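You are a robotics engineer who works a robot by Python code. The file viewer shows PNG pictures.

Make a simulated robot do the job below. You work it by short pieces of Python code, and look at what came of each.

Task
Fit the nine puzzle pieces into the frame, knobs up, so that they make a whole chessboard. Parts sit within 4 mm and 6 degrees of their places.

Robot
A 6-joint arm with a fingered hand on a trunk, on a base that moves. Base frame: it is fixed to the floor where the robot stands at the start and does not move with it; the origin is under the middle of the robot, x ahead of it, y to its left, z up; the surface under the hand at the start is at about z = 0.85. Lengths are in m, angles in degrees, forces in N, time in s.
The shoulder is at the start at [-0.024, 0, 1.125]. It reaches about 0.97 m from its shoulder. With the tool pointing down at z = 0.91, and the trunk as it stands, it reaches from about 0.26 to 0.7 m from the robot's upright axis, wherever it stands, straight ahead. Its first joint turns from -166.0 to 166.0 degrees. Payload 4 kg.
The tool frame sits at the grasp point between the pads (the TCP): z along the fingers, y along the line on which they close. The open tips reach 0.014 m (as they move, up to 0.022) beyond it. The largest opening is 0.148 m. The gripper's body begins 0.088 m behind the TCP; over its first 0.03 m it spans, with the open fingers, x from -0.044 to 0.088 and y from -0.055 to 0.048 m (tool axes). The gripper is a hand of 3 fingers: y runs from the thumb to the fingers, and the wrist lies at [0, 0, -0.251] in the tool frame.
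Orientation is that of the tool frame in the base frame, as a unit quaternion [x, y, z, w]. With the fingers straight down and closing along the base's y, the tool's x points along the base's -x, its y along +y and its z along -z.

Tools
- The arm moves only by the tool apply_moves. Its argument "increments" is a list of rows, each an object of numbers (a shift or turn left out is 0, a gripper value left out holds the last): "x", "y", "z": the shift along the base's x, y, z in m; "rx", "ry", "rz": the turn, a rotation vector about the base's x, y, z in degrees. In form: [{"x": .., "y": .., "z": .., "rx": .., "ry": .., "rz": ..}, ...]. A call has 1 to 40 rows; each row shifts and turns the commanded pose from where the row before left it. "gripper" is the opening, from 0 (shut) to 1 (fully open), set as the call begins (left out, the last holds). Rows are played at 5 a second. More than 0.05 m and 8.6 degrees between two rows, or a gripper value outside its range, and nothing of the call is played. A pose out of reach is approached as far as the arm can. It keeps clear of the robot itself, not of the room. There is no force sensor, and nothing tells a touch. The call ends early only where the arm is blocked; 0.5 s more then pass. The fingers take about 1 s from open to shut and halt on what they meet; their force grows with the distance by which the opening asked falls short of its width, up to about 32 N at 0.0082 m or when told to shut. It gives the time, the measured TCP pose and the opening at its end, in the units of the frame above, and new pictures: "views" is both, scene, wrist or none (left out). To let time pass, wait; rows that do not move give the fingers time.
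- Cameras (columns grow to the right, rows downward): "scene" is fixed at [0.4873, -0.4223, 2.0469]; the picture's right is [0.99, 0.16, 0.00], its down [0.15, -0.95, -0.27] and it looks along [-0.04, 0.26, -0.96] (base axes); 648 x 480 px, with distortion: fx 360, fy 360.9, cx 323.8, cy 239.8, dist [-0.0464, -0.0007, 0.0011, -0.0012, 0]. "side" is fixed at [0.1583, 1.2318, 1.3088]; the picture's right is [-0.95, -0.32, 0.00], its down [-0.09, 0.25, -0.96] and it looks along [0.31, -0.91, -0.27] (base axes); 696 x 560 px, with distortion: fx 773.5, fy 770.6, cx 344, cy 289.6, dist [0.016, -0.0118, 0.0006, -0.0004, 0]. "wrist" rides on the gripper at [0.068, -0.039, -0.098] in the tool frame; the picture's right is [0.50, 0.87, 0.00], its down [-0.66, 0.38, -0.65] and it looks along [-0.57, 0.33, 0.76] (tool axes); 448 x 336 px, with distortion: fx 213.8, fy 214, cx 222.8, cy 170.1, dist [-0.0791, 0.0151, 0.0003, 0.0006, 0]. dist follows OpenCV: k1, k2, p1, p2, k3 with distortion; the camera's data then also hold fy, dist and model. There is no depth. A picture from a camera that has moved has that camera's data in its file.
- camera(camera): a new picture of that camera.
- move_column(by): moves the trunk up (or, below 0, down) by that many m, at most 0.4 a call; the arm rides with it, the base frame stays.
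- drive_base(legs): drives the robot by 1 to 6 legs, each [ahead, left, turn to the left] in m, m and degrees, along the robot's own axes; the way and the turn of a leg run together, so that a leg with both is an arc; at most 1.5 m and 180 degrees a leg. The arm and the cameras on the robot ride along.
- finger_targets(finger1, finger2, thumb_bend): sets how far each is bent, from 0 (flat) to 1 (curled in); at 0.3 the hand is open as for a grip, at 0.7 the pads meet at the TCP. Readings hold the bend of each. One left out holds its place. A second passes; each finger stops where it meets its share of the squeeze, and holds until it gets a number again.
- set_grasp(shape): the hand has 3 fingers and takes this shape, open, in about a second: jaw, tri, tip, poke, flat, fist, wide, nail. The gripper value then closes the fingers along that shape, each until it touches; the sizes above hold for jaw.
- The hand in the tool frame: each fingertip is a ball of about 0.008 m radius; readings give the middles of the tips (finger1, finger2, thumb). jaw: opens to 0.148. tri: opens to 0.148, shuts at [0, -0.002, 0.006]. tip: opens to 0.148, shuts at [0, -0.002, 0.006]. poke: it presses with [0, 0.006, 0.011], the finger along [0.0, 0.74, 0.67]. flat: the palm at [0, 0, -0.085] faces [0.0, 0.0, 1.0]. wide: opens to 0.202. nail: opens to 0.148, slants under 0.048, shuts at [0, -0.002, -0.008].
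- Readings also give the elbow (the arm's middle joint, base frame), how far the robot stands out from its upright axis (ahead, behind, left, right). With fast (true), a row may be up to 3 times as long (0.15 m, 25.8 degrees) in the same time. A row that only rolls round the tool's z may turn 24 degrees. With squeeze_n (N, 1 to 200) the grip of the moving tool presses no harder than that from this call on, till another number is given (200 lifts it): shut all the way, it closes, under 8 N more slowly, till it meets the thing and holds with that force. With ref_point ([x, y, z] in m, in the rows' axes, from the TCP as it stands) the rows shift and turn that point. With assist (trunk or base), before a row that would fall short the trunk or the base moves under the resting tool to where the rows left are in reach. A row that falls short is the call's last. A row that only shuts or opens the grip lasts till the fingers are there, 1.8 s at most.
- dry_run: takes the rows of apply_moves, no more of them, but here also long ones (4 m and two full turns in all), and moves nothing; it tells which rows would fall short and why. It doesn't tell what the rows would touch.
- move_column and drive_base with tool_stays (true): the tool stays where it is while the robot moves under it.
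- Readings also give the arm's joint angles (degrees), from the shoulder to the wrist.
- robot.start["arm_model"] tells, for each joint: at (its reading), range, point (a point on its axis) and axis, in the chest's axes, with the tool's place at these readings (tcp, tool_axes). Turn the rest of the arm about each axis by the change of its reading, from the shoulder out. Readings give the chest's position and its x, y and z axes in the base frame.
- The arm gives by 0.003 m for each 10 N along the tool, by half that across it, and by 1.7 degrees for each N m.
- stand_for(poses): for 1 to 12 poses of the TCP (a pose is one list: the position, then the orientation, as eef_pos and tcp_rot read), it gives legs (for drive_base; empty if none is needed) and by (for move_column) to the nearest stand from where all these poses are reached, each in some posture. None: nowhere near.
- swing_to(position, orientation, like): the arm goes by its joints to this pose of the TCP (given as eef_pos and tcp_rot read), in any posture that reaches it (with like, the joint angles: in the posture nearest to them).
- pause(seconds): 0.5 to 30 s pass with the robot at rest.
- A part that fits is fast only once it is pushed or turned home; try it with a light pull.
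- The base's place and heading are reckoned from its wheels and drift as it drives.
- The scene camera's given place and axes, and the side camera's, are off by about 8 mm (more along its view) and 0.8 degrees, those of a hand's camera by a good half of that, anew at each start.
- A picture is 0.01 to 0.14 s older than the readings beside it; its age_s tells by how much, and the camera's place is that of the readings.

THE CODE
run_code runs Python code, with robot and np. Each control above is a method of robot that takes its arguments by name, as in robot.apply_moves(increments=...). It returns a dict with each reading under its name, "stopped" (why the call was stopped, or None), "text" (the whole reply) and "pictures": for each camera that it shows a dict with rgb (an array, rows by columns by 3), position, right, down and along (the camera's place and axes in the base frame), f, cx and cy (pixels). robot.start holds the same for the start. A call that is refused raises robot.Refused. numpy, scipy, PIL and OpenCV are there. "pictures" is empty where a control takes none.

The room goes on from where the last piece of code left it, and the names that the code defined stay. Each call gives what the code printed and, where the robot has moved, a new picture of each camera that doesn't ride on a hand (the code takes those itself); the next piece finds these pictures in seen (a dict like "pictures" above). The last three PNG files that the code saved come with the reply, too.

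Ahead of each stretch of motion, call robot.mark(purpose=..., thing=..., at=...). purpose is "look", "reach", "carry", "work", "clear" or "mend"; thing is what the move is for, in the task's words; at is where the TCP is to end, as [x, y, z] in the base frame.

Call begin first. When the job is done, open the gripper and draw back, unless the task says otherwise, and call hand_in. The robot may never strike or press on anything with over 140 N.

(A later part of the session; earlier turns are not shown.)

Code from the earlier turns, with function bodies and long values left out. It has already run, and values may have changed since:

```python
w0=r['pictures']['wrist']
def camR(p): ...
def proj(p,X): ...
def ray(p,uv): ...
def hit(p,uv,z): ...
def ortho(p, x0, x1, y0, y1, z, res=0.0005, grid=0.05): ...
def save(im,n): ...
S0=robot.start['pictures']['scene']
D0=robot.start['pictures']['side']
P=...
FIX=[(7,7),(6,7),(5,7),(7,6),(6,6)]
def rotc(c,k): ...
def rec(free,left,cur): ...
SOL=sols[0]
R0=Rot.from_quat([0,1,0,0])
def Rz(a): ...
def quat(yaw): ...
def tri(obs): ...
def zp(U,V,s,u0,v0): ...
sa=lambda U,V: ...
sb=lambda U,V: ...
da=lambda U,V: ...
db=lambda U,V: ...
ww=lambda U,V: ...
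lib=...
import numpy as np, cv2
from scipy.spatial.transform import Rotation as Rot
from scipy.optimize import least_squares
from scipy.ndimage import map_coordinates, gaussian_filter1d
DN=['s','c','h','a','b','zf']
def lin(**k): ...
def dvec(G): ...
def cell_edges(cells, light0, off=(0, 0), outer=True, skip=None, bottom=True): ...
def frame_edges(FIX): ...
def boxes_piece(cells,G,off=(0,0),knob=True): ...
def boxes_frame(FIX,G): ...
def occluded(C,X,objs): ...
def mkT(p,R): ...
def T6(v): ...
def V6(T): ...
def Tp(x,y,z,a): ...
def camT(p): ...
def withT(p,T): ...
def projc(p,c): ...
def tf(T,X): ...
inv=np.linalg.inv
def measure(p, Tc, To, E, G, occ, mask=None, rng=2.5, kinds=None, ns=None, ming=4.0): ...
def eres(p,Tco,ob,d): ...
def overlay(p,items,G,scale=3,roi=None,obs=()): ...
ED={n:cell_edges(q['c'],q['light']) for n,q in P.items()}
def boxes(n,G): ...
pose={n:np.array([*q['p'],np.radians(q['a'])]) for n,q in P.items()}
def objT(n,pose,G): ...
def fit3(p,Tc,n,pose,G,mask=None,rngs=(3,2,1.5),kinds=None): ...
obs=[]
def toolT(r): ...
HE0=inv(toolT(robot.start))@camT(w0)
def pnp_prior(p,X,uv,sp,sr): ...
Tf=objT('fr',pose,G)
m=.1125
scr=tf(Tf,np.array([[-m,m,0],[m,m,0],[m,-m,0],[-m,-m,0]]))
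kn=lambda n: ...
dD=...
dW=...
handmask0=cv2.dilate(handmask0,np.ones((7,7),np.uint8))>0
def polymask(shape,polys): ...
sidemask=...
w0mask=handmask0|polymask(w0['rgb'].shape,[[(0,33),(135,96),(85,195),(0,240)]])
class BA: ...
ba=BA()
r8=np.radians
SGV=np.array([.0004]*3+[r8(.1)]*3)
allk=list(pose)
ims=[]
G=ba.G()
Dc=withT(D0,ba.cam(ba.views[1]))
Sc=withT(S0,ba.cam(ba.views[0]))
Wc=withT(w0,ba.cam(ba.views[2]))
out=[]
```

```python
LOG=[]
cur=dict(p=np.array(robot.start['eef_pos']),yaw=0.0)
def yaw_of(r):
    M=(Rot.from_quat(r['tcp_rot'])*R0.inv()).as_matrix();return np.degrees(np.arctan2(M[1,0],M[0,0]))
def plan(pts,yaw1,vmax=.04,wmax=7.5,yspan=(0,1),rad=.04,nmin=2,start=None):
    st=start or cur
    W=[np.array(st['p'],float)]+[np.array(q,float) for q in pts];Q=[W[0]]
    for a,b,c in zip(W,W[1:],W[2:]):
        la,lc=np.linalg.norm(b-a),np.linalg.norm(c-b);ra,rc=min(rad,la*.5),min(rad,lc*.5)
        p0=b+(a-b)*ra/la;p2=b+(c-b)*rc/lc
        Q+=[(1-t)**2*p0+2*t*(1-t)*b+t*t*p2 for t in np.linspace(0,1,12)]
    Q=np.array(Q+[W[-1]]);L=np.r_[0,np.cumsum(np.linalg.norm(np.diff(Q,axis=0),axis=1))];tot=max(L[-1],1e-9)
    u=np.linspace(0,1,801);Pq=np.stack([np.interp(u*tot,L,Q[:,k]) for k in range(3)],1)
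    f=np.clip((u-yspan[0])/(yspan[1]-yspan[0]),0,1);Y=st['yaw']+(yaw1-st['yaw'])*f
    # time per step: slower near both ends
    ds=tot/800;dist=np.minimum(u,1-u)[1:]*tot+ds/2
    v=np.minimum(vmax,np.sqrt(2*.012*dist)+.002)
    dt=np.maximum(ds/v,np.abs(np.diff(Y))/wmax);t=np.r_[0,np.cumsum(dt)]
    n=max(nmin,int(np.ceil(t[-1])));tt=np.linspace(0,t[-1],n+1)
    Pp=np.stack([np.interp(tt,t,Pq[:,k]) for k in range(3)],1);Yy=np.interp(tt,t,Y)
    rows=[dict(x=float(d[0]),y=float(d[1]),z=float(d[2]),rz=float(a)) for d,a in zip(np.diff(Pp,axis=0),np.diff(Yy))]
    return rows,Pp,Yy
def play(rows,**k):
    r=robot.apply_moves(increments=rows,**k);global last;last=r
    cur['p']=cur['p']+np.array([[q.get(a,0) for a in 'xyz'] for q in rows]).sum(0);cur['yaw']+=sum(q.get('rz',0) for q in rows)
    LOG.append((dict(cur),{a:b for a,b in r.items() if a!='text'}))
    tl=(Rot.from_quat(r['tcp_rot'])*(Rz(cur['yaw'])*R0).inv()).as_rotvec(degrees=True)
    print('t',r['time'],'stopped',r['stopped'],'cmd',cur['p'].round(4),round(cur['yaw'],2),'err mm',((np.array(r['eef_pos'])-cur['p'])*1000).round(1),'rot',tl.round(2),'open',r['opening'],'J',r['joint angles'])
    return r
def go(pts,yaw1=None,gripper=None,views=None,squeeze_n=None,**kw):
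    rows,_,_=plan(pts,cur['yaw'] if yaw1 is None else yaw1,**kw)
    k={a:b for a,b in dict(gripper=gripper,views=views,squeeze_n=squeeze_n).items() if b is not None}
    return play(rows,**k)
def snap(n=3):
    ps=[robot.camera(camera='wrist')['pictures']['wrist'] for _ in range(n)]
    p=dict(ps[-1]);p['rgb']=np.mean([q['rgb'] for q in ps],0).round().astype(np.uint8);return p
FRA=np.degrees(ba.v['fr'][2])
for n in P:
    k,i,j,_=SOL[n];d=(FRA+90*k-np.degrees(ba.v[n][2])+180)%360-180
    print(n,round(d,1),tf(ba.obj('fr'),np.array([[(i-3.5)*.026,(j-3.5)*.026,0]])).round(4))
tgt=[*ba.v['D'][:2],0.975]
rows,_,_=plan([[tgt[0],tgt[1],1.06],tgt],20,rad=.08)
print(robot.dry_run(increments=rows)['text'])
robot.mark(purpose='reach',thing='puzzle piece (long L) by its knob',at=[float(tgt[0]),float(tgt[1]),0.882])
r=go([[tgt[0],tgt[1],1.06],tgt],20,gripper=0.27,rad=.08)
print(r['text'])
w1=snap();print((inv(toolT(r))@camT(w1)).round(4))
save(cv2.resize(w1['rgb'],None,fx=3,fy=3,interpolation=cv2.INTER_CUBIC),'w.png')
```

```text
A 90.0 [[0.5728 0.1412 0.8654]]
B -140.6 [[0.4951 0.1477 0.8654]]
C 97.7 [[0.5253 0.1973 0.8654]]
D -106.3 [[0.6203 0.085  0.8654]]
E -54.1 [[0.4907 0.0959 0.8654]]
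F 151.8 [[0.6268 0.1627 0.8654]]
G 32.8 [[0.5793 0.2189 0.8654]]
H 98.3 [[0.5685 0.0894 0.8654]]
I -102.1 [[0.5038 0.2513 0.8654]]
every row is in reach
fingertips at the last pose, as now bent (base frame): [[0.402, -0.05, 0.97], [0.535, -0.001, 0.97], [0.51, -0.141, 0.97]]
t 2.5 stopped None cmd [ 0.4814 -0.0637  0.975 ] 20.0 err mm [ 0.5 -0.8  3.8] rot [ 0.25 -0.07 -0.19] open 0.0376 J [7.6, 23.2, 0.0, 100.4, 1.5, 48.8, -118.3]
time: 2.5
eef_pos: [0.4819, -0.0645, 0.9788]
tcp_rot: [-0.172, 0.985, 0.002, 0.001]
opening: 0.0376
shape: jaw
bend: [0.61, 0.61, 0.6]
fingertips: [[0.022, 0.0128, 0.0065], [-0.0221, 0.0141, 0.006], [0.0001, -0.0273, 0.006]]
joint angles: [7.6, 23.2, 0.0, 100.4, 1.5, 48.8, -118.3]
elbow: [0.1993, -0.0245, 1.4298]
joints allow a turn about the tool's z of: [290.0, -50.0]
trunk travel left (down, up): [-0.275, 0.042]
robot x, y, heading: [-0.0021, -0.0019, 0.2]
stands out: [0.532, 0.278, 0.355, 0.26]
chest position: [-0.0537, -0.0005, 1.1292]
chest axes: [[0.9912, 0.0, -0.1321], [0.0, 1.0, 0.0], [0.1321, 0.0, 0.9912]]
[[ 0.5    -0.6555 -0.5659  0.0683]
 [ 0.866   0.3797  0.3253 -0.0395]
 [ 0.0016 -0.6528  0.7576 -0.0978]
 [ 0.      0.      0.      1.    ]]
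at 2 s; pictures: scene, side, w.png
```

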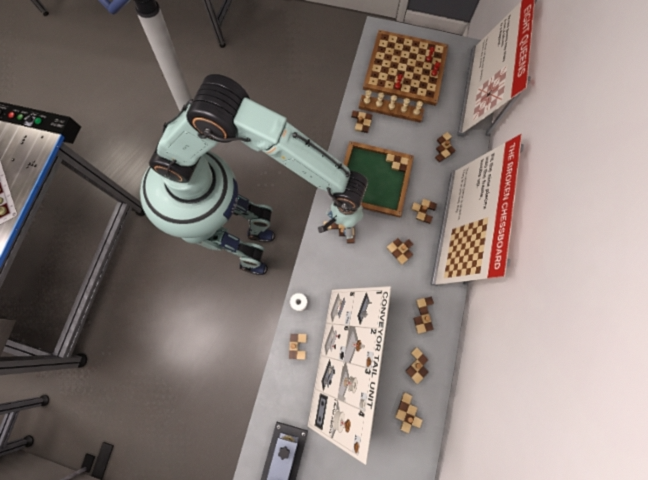

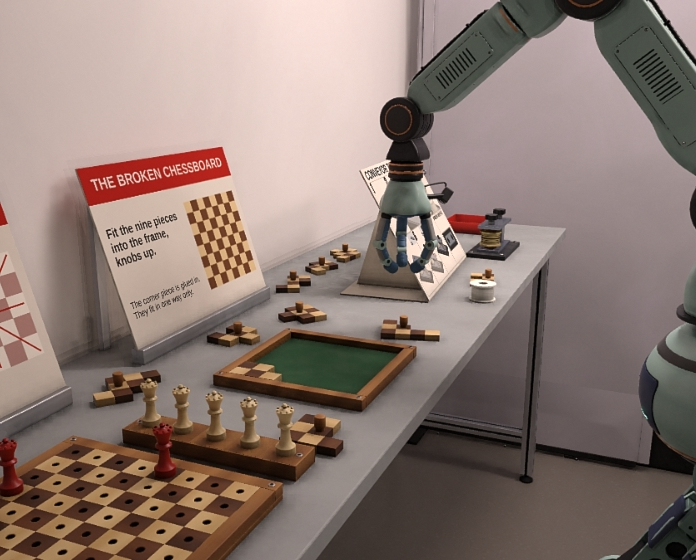

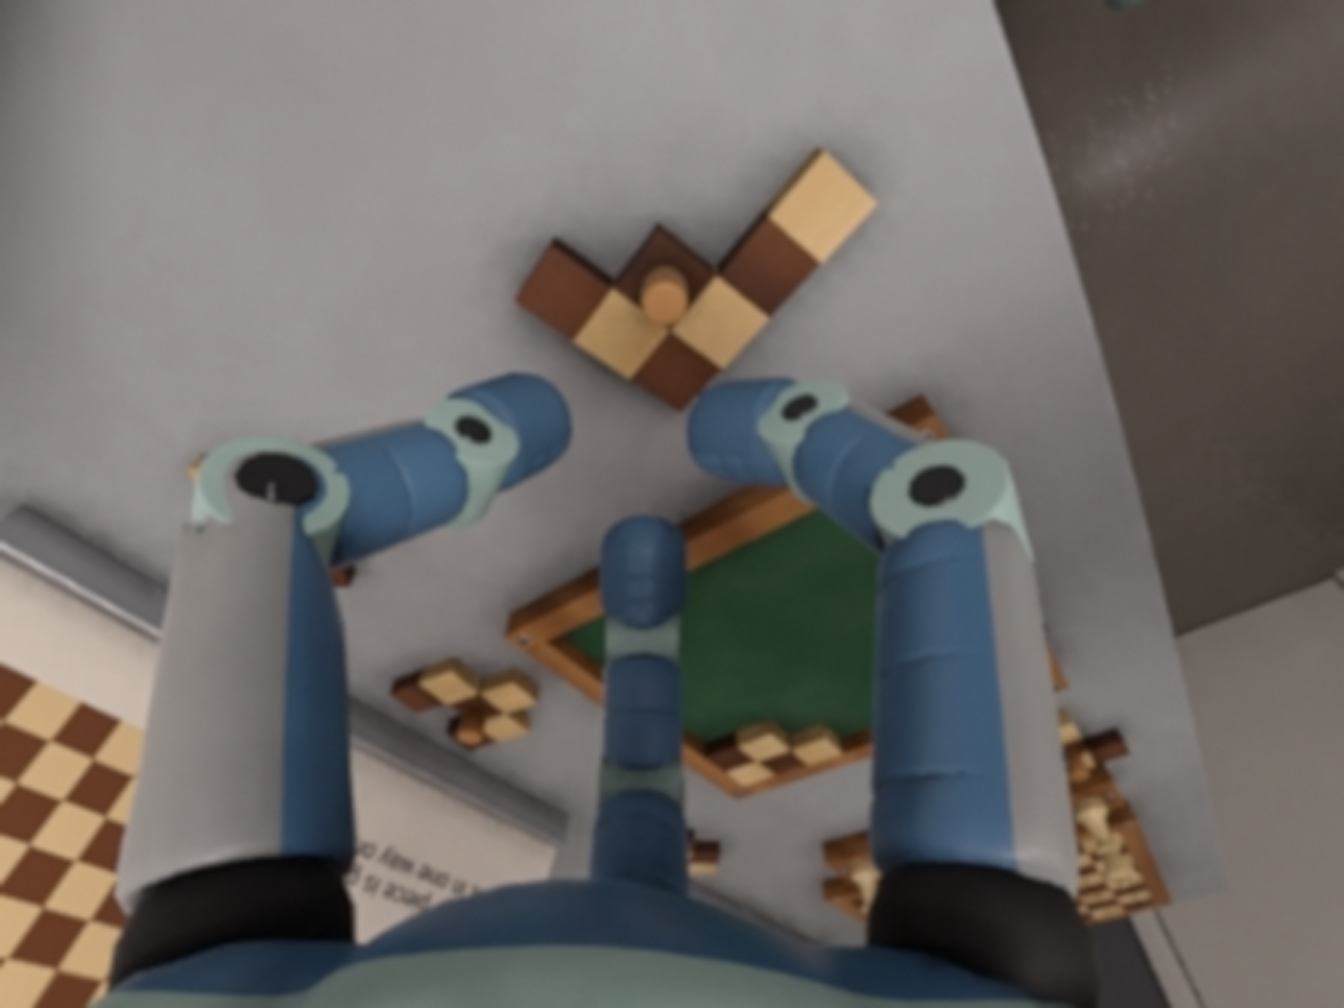

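```python
w1b=snap();print(w1['position'],w1b['position'],np.abs(w1['rgb'].astype(float)-w1b['rgb']).mean())
HEn=mkT([0.0677,-0.0392,-0.0978],Rot.from_matrix([HE0[:3,:3],(inv(toolT(r))@camT(w1))[:3,:3]]).mean())
def toolavg(r,p):
    A=toolT(r);B=camT(p)@inv(HEn)
    return mkT((A[:3,3]+B[:3,3])/2,Rot.from_matrix([A[:3,:3],B[:3,:3]]).mean())
oldHE=HE0@T6(ba.v['he']);HE0=HEn;ba.v['he']=V6(inv(HE0)@oldHE);ba.views[2]['tool']=toolavg(robot.start,w0)
def handmask(polys,d=7):
    m=np.zeros((336,448),np.uint8)
    for q in polys: cv2.fillPoly(m,[(np.array(q)/3).round().astype(np.int32)],1)
    return cv2.dilate(m,np.ones((d,d),np.uint8))>0
MOPEN=handmask([[(105,1008),(120,880),(185,520),(200,450),(260,432),(315,440),(425,415),(455,390),(520,370),(560,385),(573,425),(555,465),(480,520),(345,565),(358,850),(355,940),(450,900),(592,880),(605,640),(600,545),(640,512),(682,535),(690,885),(800,905),(868,940),(875,850),(878,555),(790,490),(710,478),(685,435),(705,388),(840,378),(930,435),(1000,455),(1035,550),(1078,880),(1100,1008)]])
def addview(name,r,p,objs,mask,skip=(),st=None,**k):
    ba.add(name,np.zeros(6),sg=SGV)
    w=dict(p=p,cam='wrist',name=name,tool=toolavg(r,p),objs=list(objs),mask=mask,skip=list(skip),st=st,**k);ba.views.append(w);return w
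v1=addview('w1',r,w1b,allk,MOPEN,skip='ABEFGHI')
for rng in(6,4,2.5):
    ba.meas(v1,rng);ba.solve(it=4)
for rng in(2,1.5):
    for w in ba.views: ba.meas(w,rng)
    ba.solve(it=4)
ba.show(ba.v)
print([ (len(ba.vres(w,ba.v)),ba.vres(w,ba.v).std().round(2)) for w in ba.views])
im=ba.ov(v1)
Tc=inv(HE0@T6(ba.v['he']))
for t in r['fingertips']:
    c=tf(Tc,np.array(t));q=projc(w1,c);cv2.circle(im,tuple(((q+.5)*3-.5).round().astype(int)),int(3*214*.008/np.linalg.norm(c)),(255,255,0),1,cv2.LINE_AA)
save(im,'w.png')
```

```text
[ 0.4309 -0.1252  1.0763] [ 0.4309 -0.1252  1.0763] 1.2834356398809523
s [25.93] +- [0.08]
c [0.31] +- [0.07]
h [11.02] +- [0.24]
a [103.67] +- [0.32]
b [119.69] +- [0.36]
zf [-0.14] +- [0.1]
z0 [850.71] +- [3.23]
fl [5.96] +- [0.1]
A [474.8  381.78 -81.37] +- [1.74 1.88 5.44]
B [802.33 338.29 800.32] +- [2.28 2.59 5.32]
C [ 742.88   70.05 -215.87] +- [2.28 2.45 6.2 ]
D [478.41 -58.76 204.97] +- [2.06 2.04 3.51]
E [688.12 -81.23 861.72] +- [2.37 2.45 6.53]
F [ 790.1  -298.96  409.88] +- [2.96 2.95 4.77]
G [ 777.11 -446.4   914.79] +- [3.27 3.17 7.75]
H [ 771.21 -603.14 -228.24] +- [3.65 3.46 6.72]
I [ 386.66 -455.35  129.66] +- [2.93 2.61 5.24]
fr [557.29 158.88 -82.75] +- [1.87 2.   3.38]
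scene [  0.37  -0.03   9.56   0.22 -11.35 -12.8 ] +- [3.35 2.44 4.45 1.19 2.03 3.24]
side [ 1.54  6.8   9.56 -2.57  6.17  0.22] +- [3.41 3.16 3.47 0.26 3.14 0.95]
he [ 6.31  1.64 -6.73  1.7   7.05  4.45] +- [1.95 2.3  3.11 1.37 2.47 2.74]
w0 [-0.26  0.25 -0.45 -0.38 -1.11  0.8 ] +- [0.38 0.38 0.38 1.31 1.32 1.27]
bias_scene [137.93 -31.98   4.88  33.41 -20.08 -12.14] +- [20.92 42.98 57.64 50.27 53.44 92.93]
bias_side [  31.42   24.92   92.35 -123.16   95.15 -120.37] +- [ 21.93  46.79  52.9   57.22 120.63  81.43]
bias_wrist [ 225.31  127.2    44.97 -120.38 -263.12   56.08] +- [21.25 50.91 66.06 59.17 74.28 78.1 ]
w1 [ 0.32 -0.15  0.41  0.21  1.41 -0.7 ] +- [0.38 0.38 0.38 1.32 1.33 1.27]
[(292, np.float64(0.58)), (302, np.float64(0.85)), (193, np.float64(0.81)), (143, np.float64(0.59))]
at 2 s; pictures: w.png
```

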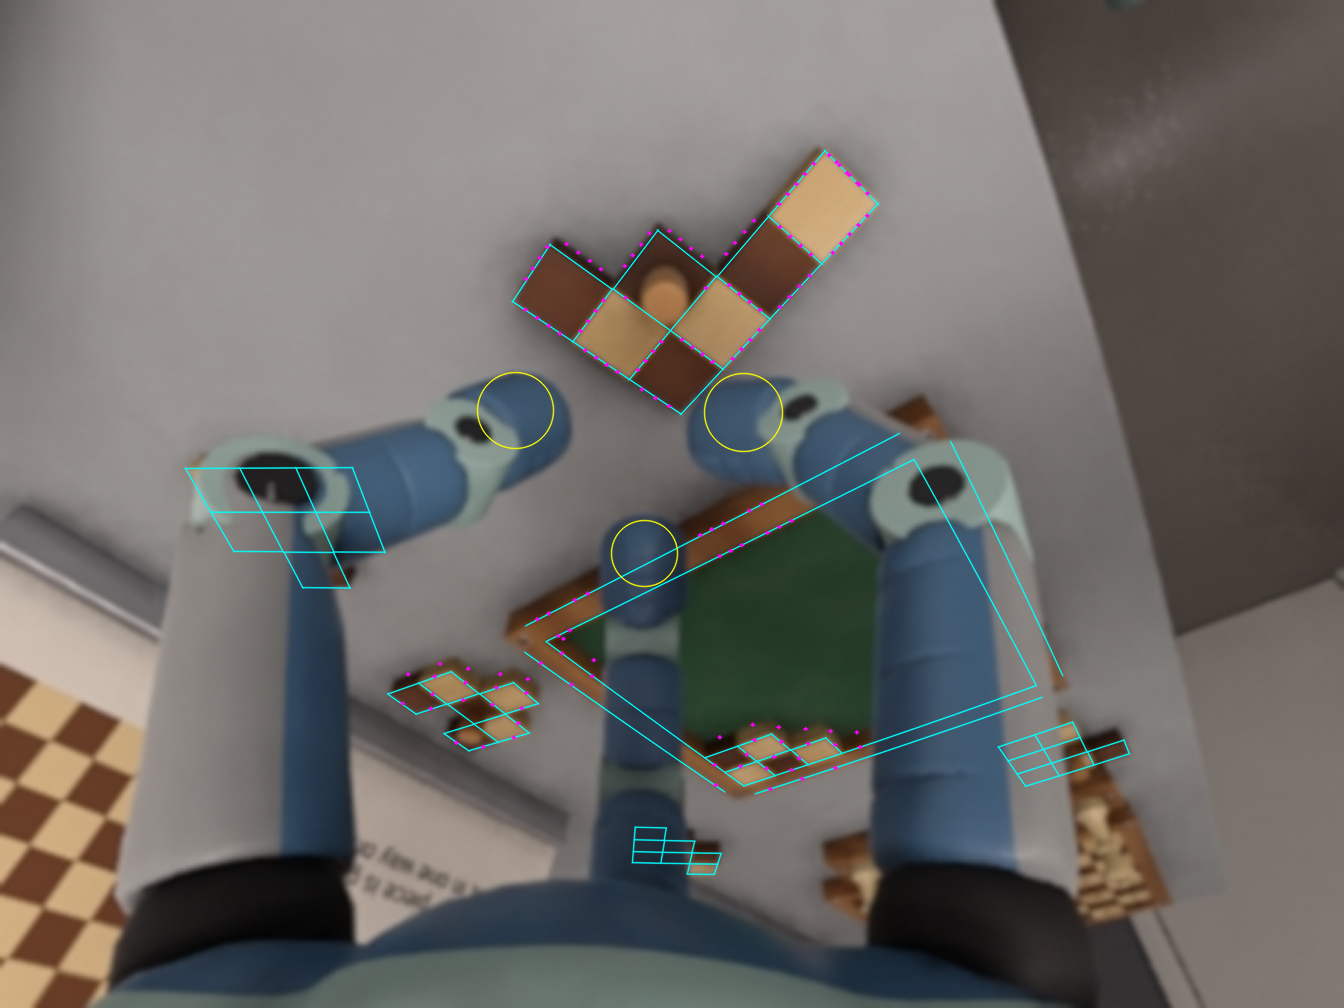

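```python
off=np.array(last['eef_pos'])-cur['p']
t=np.array([*ba.v['D'][:2],0.905])-off
r=go([t],20)
w2=snap();D2=robot.camera(camera='side')['pictures']['side']
print(r['fingertips'],(inv(toolT(r))@camT(w2))[:3,3].round(4))
v2=addview('w2',r,w2,allk,MOPEN,skip='ABEFGHI')
for rng in(6,4,2.5,1.5):
    ba.meas(v2,rng);ba.solve(it=4)
ba.show(['s','c','h','a','z0','D','fr','he','w0','w1','w2'])
im=ba.ov(v2);save(im,'w.png')
Dc=withT(D2,ba.cam(ba.views[1]))
u0,v0=360,250;im=cv2.resize(D2['rgb'][v0:v0+100,u0:u0+100],None,fx=10,fy=10,interpolation=cv2.INTER_CUBIC)
for t in r['fingertips']:
    X=tf(v2['tool'],np.array(t));q=proj(Dc,X);cv2.circle(im,tuple(((q-[u0,v0]+.5)*10-.5).round().astype(int)),int(10*772*.008/np.linalg.norm(X-Dc['position'])),(255,255,0),1,cv2.LINE_AA)
save(im,'a.png')
Dc0=withT(D0,ba.cam(ba.views[1]))
u0,v0=450,90;im=cv2.resize(D0['rgb'][v0:v0+80,u0:u0+125],None,fx=10,fy=10,interpolation=cv2.INTER_CUBIC)
for t in [[.071,.041,.006],[-.071,.041,.006],[0,-.082,.006]]:
    X=tf(ba.views[2]['tool'],np.array(t));q=proj(Dc0,X);cv2.circle(im,tuple(((q-[u0,v0]+.5)*10-.5).round().astype(int)),int(10*772*.008/np.linalg.norm(X-Dc['position'])),(255,255,0),1,cv2.LINE_AA)
save(im,'b.png')
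```

```text
t 3.9 stopped None cmd [ 0.4779 -0.0579  0.9012] 20.0 err mm [-0.3 -2.6  0.9] rot [ 0.25 -0.07 -0.19] open 0.0393 J [7.0, 30.2, 0.0, 103.4, 1.7, 38.8, -118.0]
[[0.0235, 0.0139, 0.0062], [-0.0245, 0.0139, 0.0058], [0.0004, -0.028, 0.006]] [ 0.0669 -0.038  -0.0977]
s [25.97] +- [0.06]
c [0.4] +- [0.05]
h [11.1] +- [0.17]
a [103.9] +- [0.25]
z0 [850.51] +- [3.18]
D [477.71 -60.12 203.74] +- [1.95 1.89 3.38]
fr [556.58 157.79 -82.79] +- [1.7  1.91 3.35]
he [ 5.42  1.02 -8.11  2.79  6.89  3.88] +- [1.76 2.28 3.04 1.12 2.35 2.65]
w0 [-0.19  0.27 -0.49 -1.15 -1.4   0.94] +- [0.38 0.38 0.37 1.13 1.15 1.08]
w1 [ 0.63  0.26  0.71 -0.91  1.34 -0.37] +- [0.28 0.28 0.28 1.14 1.13 1.06]
w2 [-0.38 -0.45 -0.26  1.91  0.4  -0.52] +- [0.28 0.28 0.33 1.11 1.09 1.06]
at 4 s; pictures: scene, side, w.png, a.png, b.png
```

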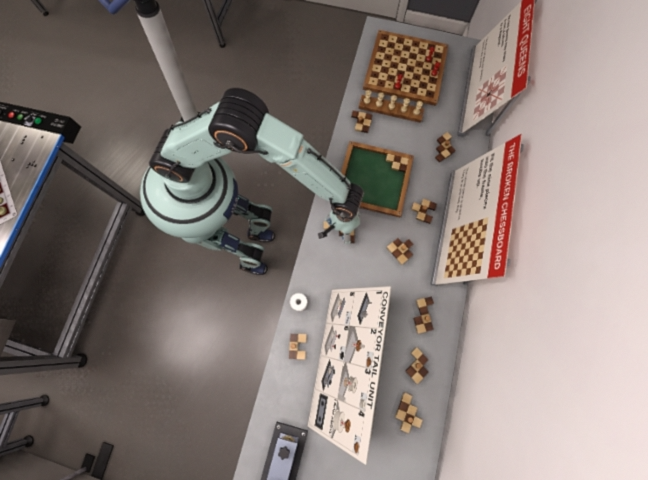

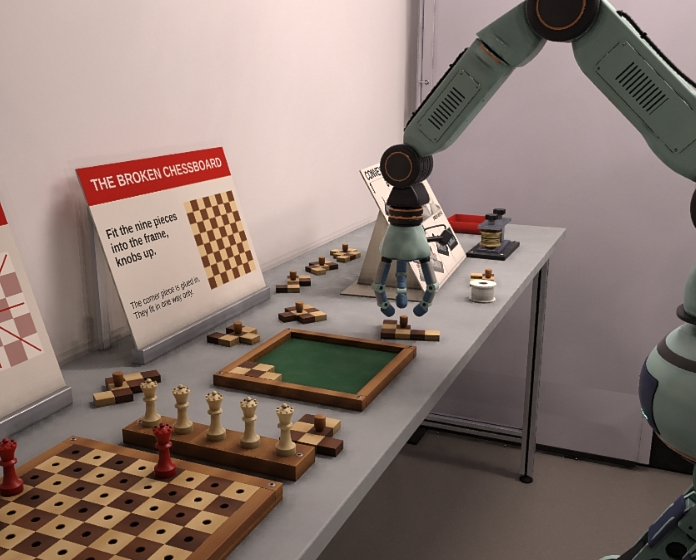

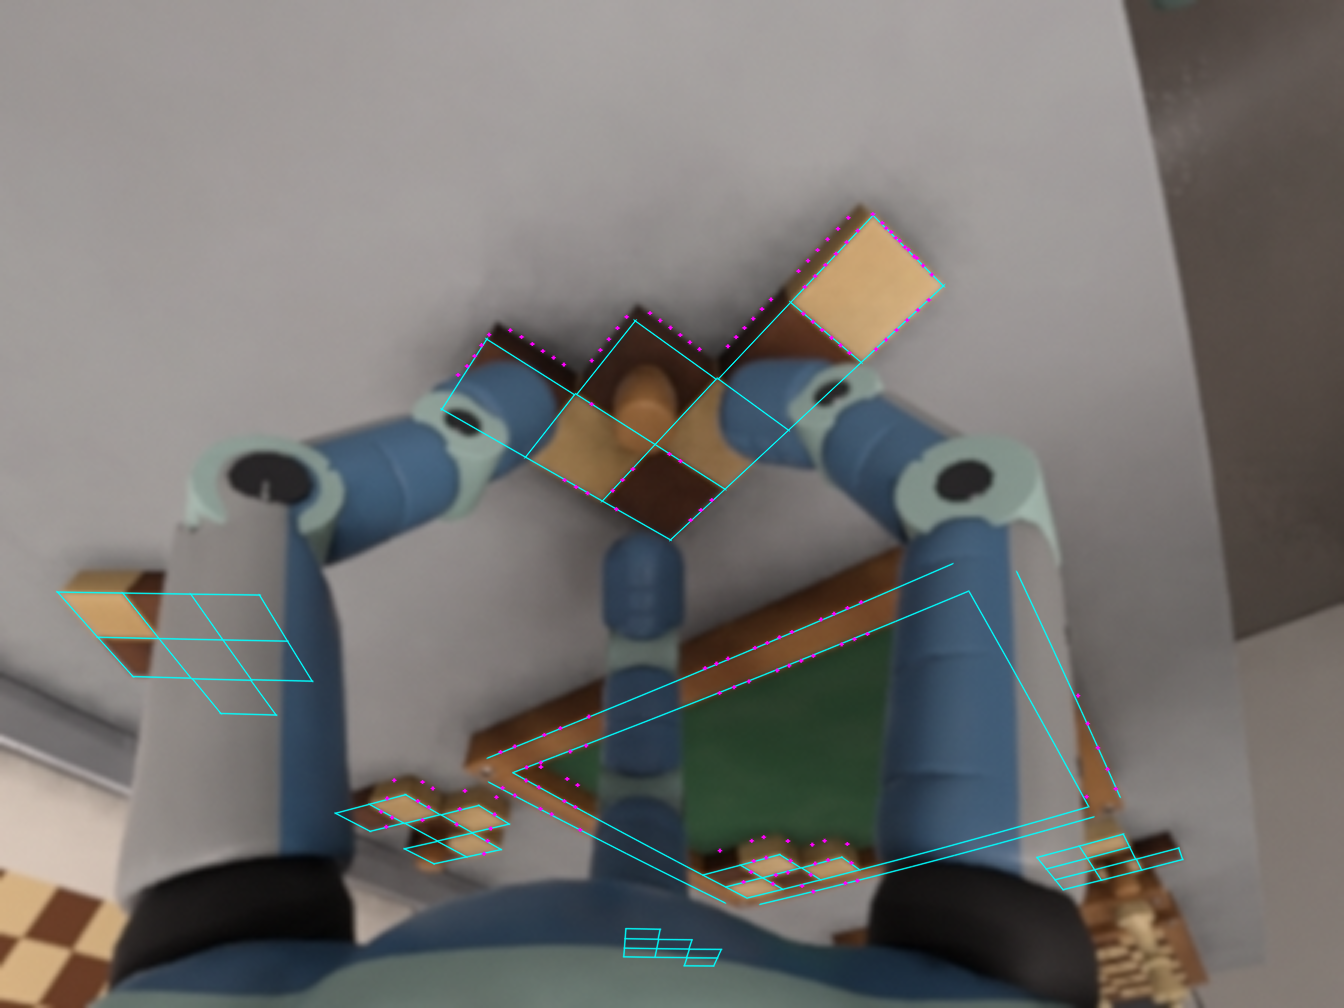

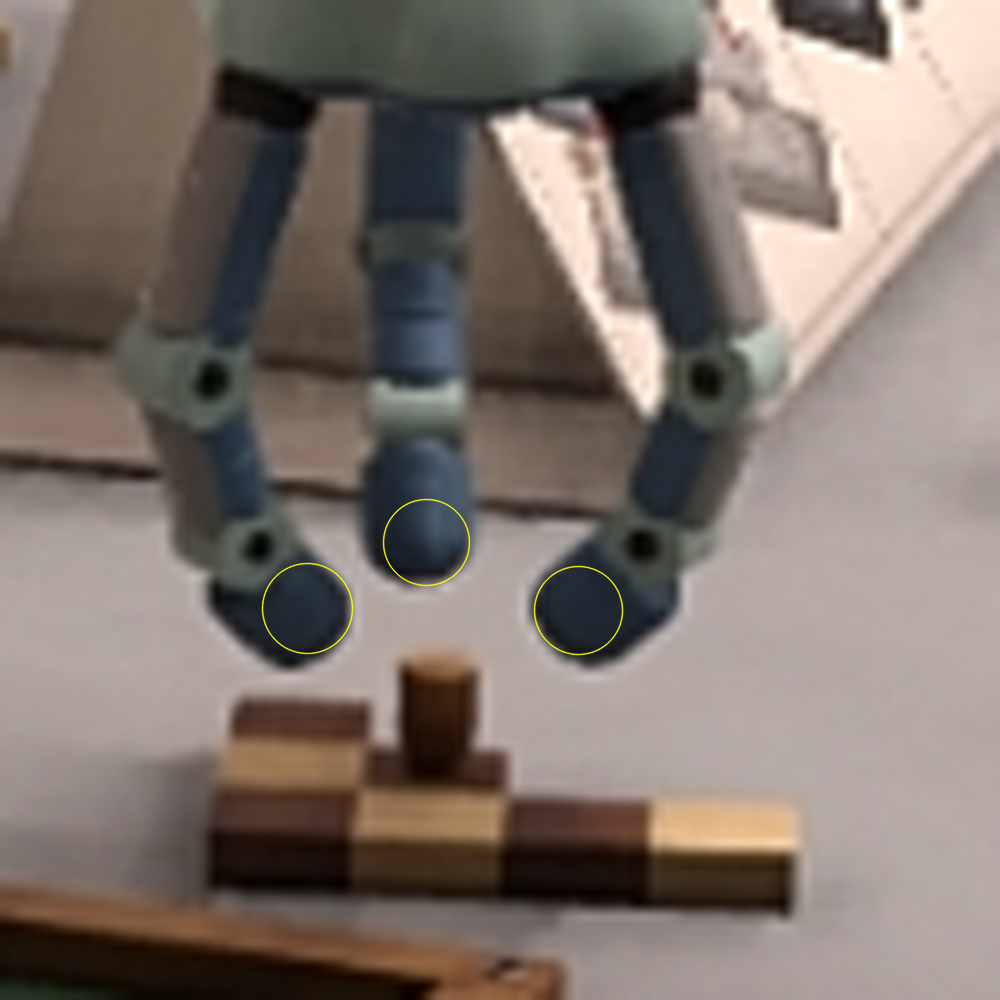

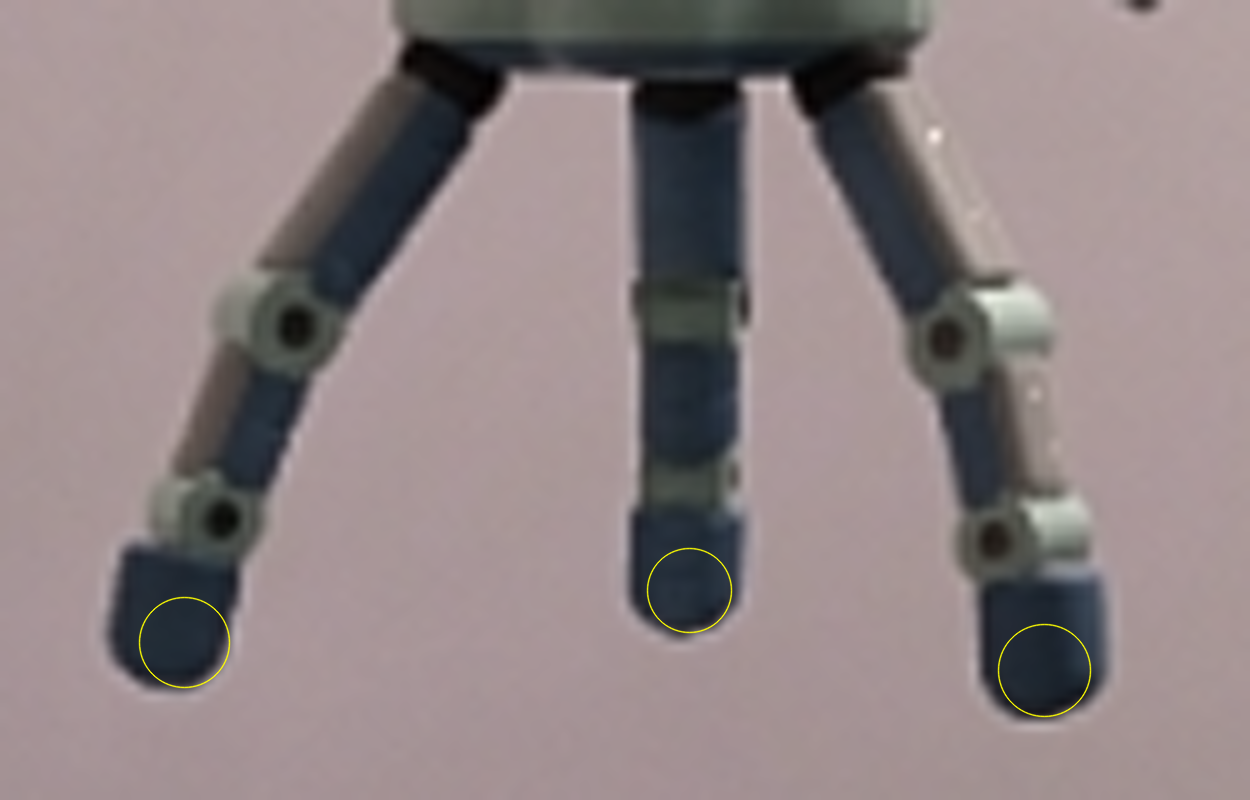

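```python
def toolB(w): return ba.cam(w)@inv(HE0@T6(ba.v['he']))
print(toolB(v1)[:3,3]-LOG[0][0]['p'],toolB(v2)[:3,3]-LOG[1][0]['p'])
off=toolB(v2)[:3,3]-cur['p']
t=np.array([ba.v['D'][0]-0.0007,ba.v['D'][1],0.8815])-off
r=go([t],20)
r=play([dict(x=0)],gripper=0.0,squeeze_n=12)
print(r['fingertips'],r['bend'])
w3=snap();r3=r;D3=robot.camera(camera='side')['pictures']['side']
save(cv2.resize(w3['rgb'],None,fx=3,fy=3,interpolation=cv2.INTER_CUBIC),'w.png')
u0,v0=360,260;save(cv2.resize(D3['rgb'][v0:v0+100,u0:u0+100],None,fx=10,fy=10,interpolation=cv2.INTER_CUBIC),'a.png')
```

```text
[-0.00037128 -0.00111137  0.00306637] [ 0.00039159 -0.00214463  0.00113602]
t 4.6 stopped None cmd [ 0.4766 -0.058   0.8804] 20.0 err mm [ 1.  -0.3  1. ] rot [ 0.25 -0.07 -0.19] open 0.0393 J [6.8, 32.5, 0.0, 103.6, 1.7, 36.3, -117.9]
t 6.1 stopped None cmd [ 0.4766 -0.058   0.8804] 20.0 err mm [ 1.  -0.2  1.3] rot [ 0.27 -0.19 -0.19] open 0.0093 J [6.8, 32.4, 0.0, 103.7, 1.7, 36.3, -117.9]
[[0.0135, 0.0074, 0.0051], [-0.011, 0.0064, 0.0054], [0.0002, -0.0097, 0.0056]] [0.66, 0.68, 0.68]
at 6 s; pictures: scene, side, w.png, a.png
```

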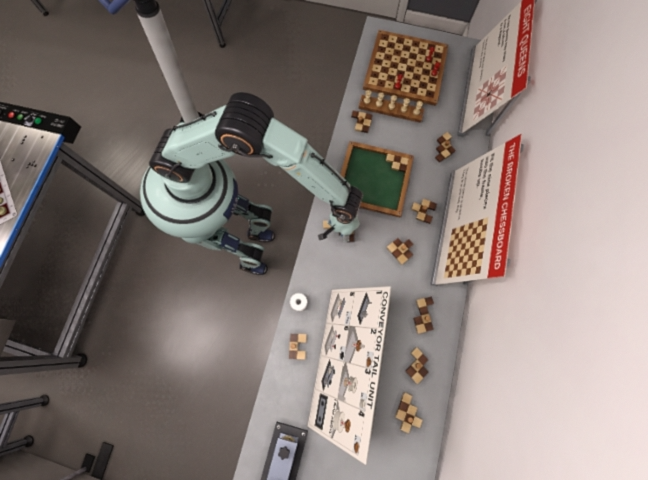

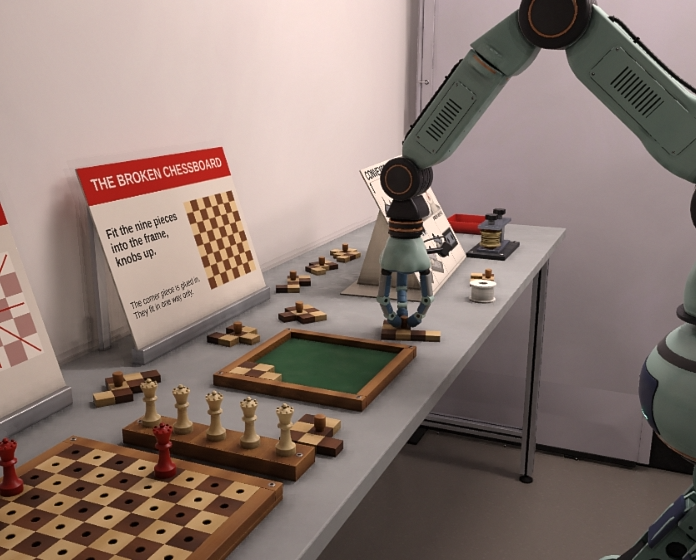

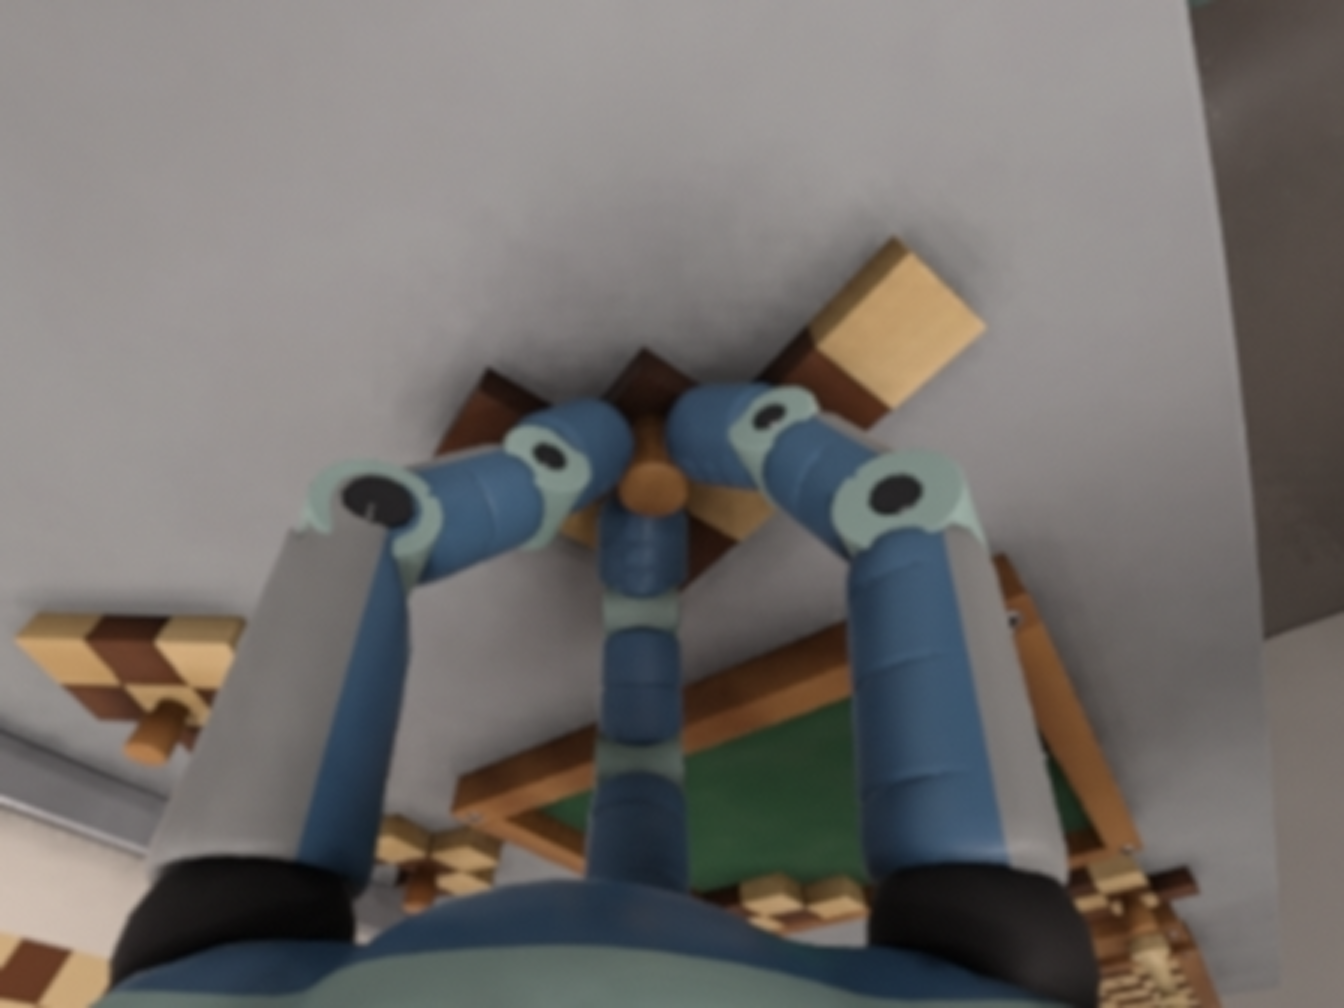

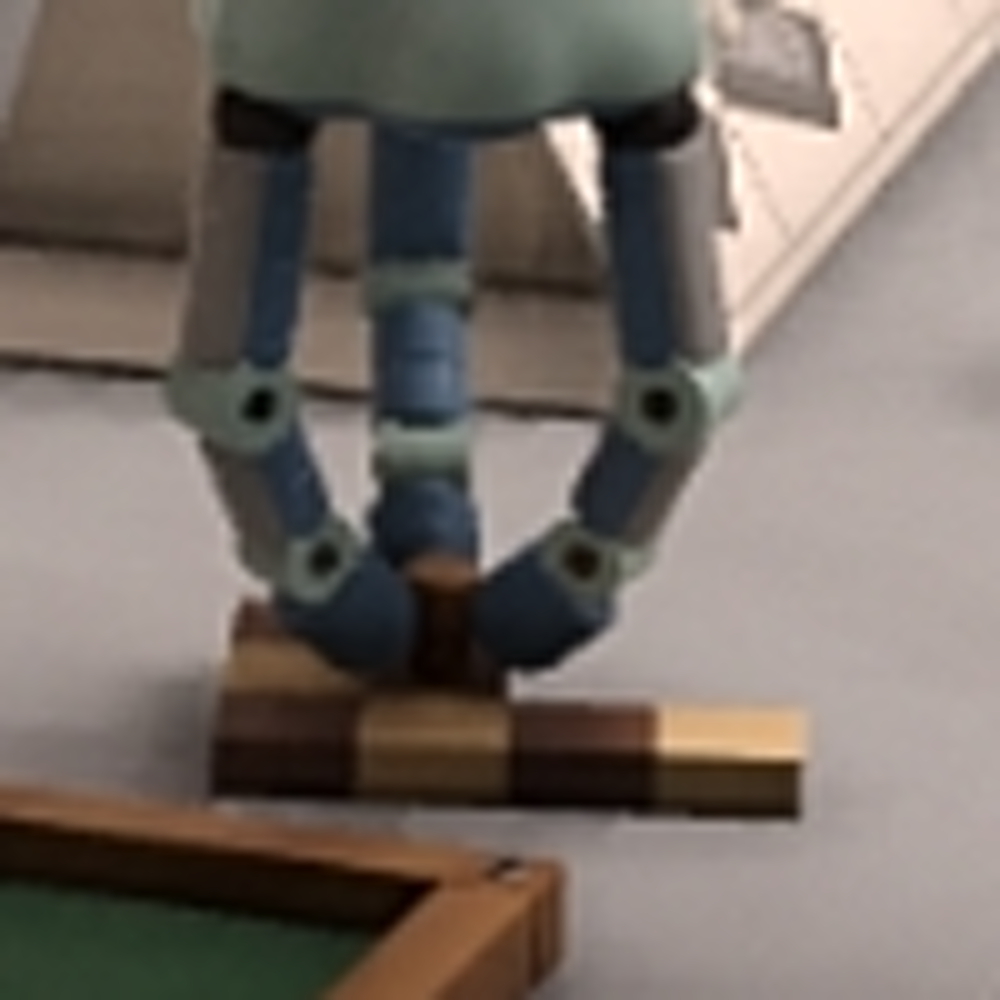

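```python
from scipy.ndimage import binary_fill_holes
MBASE_H=handmask([[(105,1008),(120,920),(150,860),(290,530),(305,480),(345,458),(410,462),(500,442),(500,550),(425,590),(410,660),(370,890),(355,940),(450,900),(585,878),(600,600),(688,600),(692,885),(800,905),(868,940),(862,860),(845,560),(800,520),(800,415),(890,450),(950,455),(985,520),(1070,880),(1100,1008)]],9)
MBASE_O=handmask([[(105,1008),(115,880),(175,520),(190,455),(250,432),(305,438),(420,415),(450,515),(335,570),(355,850),(355,940),(450,900),(590,880),(603,640),(682,640),(690,885),(800,905),(868,940),(878,850),(895,550),(820,480),(860,395),(950,435),(1030,450),(1060,550),(1085,880),(1100,1008)]],11)
def automask(p,base):
    a=cv2.GaussianBlur(p['rgb'].astype(np.float32),(0,0),.7);R,Gc,B=a[...,0],a[...,1],a[...,2]
    m=((B>R*1.06+3)&(B>.84*Gc))|((Gc>R*1.06+2)&(B>.86*Gc)&(Gc>70))
    m=cv2.morphologyEx(m.astype(np.uint8),cv2.MORPH_OPEN,np.ones((3,3),np.uint8))
    m=cv2.morphologyEx(m,cv2.MORPH_CLOSE,np.ones((5,5),np.uint8))
    m=cv2.dilate(m,cv2.getStructuringElement(cv2.MORPH_ELLIPSE,(9,9)))>0
    return m|base
def showmask(im,m,scale=3):
    cs,_=cv2.findContours(cv2.resize(m.astype(np.uint8),None,fx=scale,fy=scale,interpolation=cv2.INTER_NEAREST),cv2.RETR_LIST,cv2.CHAIN_APPROX_NONE)
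    cv2.drawContours(im,cs,-1,(255,255,0),1);return im
state={n:n for n in P}   # key of each piece's present pose
def keys(): return ['fr']+list(state.values())
def grasped(n,r,p,name,skip=''):
    ba.add(n+'_g',ba.v[n],sg=np.array([.003,.003,.05]));state[n]=n+'_g'
    w=addview(name,r,p,keys(),automask(p,MBASE_H),skip=skip,st=ST)
    for rng in(5,3,2,1.5):
        ba.meas(w,rng);ba.solve(free=[name,n+'_g'],views=[w],it=4)
    Th=inv(toolB(w))@ba.obj(n+'_g')
    M=Th[:3,:3];M2=R0.inv().as_matrix()@M;yw=np.arctan2(M2[1,0],M2[0,0])
    tl=(Rot.from_matrix(M)*(R0*Rot.from_rotvec([0,0,yw])).inv()).as_rotvec()
    x=np.r_[Th[:3,3],tl[:2],yw];ba.add(n+'_h',x,sg=np.array([.001,.001,.0006,.02,.02,.02]));state[n]=n+'_h'
    print('moved by grasp',((ba.v[n+'_g']-ba.v[n])*[1e3,1e3,57.3]).round(2),'in hand',(x*[1e3,1e3,1e3,57.3,57.3,57.3]).round(2),'res',len(ba.vres(w,ba.v)),ba.vres(w,ba.v).std().round(2))
    return w
ST=None
v3=grasped('D',r3,w3,'w3',skip='ABFGHI')
save(showmask(ba.ov(v3),v3['mask']),'a.png')
def targetT(n,bias=(0,0)):
    k,i,j,_=SOL[n];s=ba.G()['s'];return ba.obj('fr')@Tp((i-3.5)*s+bias[0],(j-3.5)*s+bias[1],0,k*np.pi/2)
def heldT(n):
    x=ba.v[n+'_h'];return mkT(x[:3],Rot.from_rotvec([x[3],x[4],0])*R0*Rot.from_rotvec([0,0,x[5]]))
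def ang(T): return np.degrees(np.arctan2(T[1,0],T[0,0]))
wrap=lambda a:(a+180)%360-180
def place_goal(n,dz,near):
    Tt=targetT(n);yw=ang(Tt)-np.degrees(ba.v[n+'_h'][5]);yw=near+wrap(yw-near)
    return Tt[:3,3]+[0,0,dz]-(Rz(yw)*R0).apply(ba.v[n+'_h'][:3]),yw
g,yw=place_goal('D',0.017,20-106);print(g,yw)
robot.mark(purpose='carry',thing='puzzle piece (long L) to its corner of the frame',at=[float(g[0]),float(g[1]),float(g[2]-.017)])
r=go([[*cur['p'][:2],0.935],[g[0],g[1],0.935],g],yw,yspan=(.12,.88),rad=.035)
w4=snap();r4=r
v4=addview('w4',r,w4,keys(),automask(w4,MBASE_H),skip='ABFGHI')
for rng in(6,4,2.5,1.5):
    ba.meas(v4,rng);ba.solve(free=['w4','D_h'],views=[v4],it=4)
ba.show(['w4','D_h']);print(ba.vres(v4,ba.v).std(),r['fingertips'])
save(showmask(ba.ov(v4),v4['mask']),'w.png')
```

```text
moved by grasp [-1.35  0.87  0.42] in hand [ 1.200e+00  1.000e-02  1.936e+01  6.000e-02  2.600e-01 -7.610e+00] res 150 0.78
[0.61596339 0.08651186 0.90393457] -87.13074833271247
t 10.1 stopped None cmd [0.616  0.0865 0.9039] -87.13 err mm [-0.6  2.4  3. ] rot [-0.25  0.07 -0.11] open 0.0 J [-8.1, 48.4, 0.0, 65.4, -1.5, 58.8, 6.0]
w4 [-0.48 -0.05  0.66 -1.21 -1.52 -1.05] +- [0.14 0.11 0.14 0.76 0.53 0.45]
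D_h [ 8.5000e-01  2.6100e+00  1.8690e+01 -2.6360e+01 -5.0000e-02 -1.3154e+02] +- [ 0.99  0.58  0.56 17.96 16.52 11.42]
1.3590247767561223 [[0.0055, 0.0048, 0.0057], [-0.0065, 0.0043, 0.0066], [0.0, -0.0045, 0.006]]
at 10 s; pictures: scene, side, a.png, w.png
```

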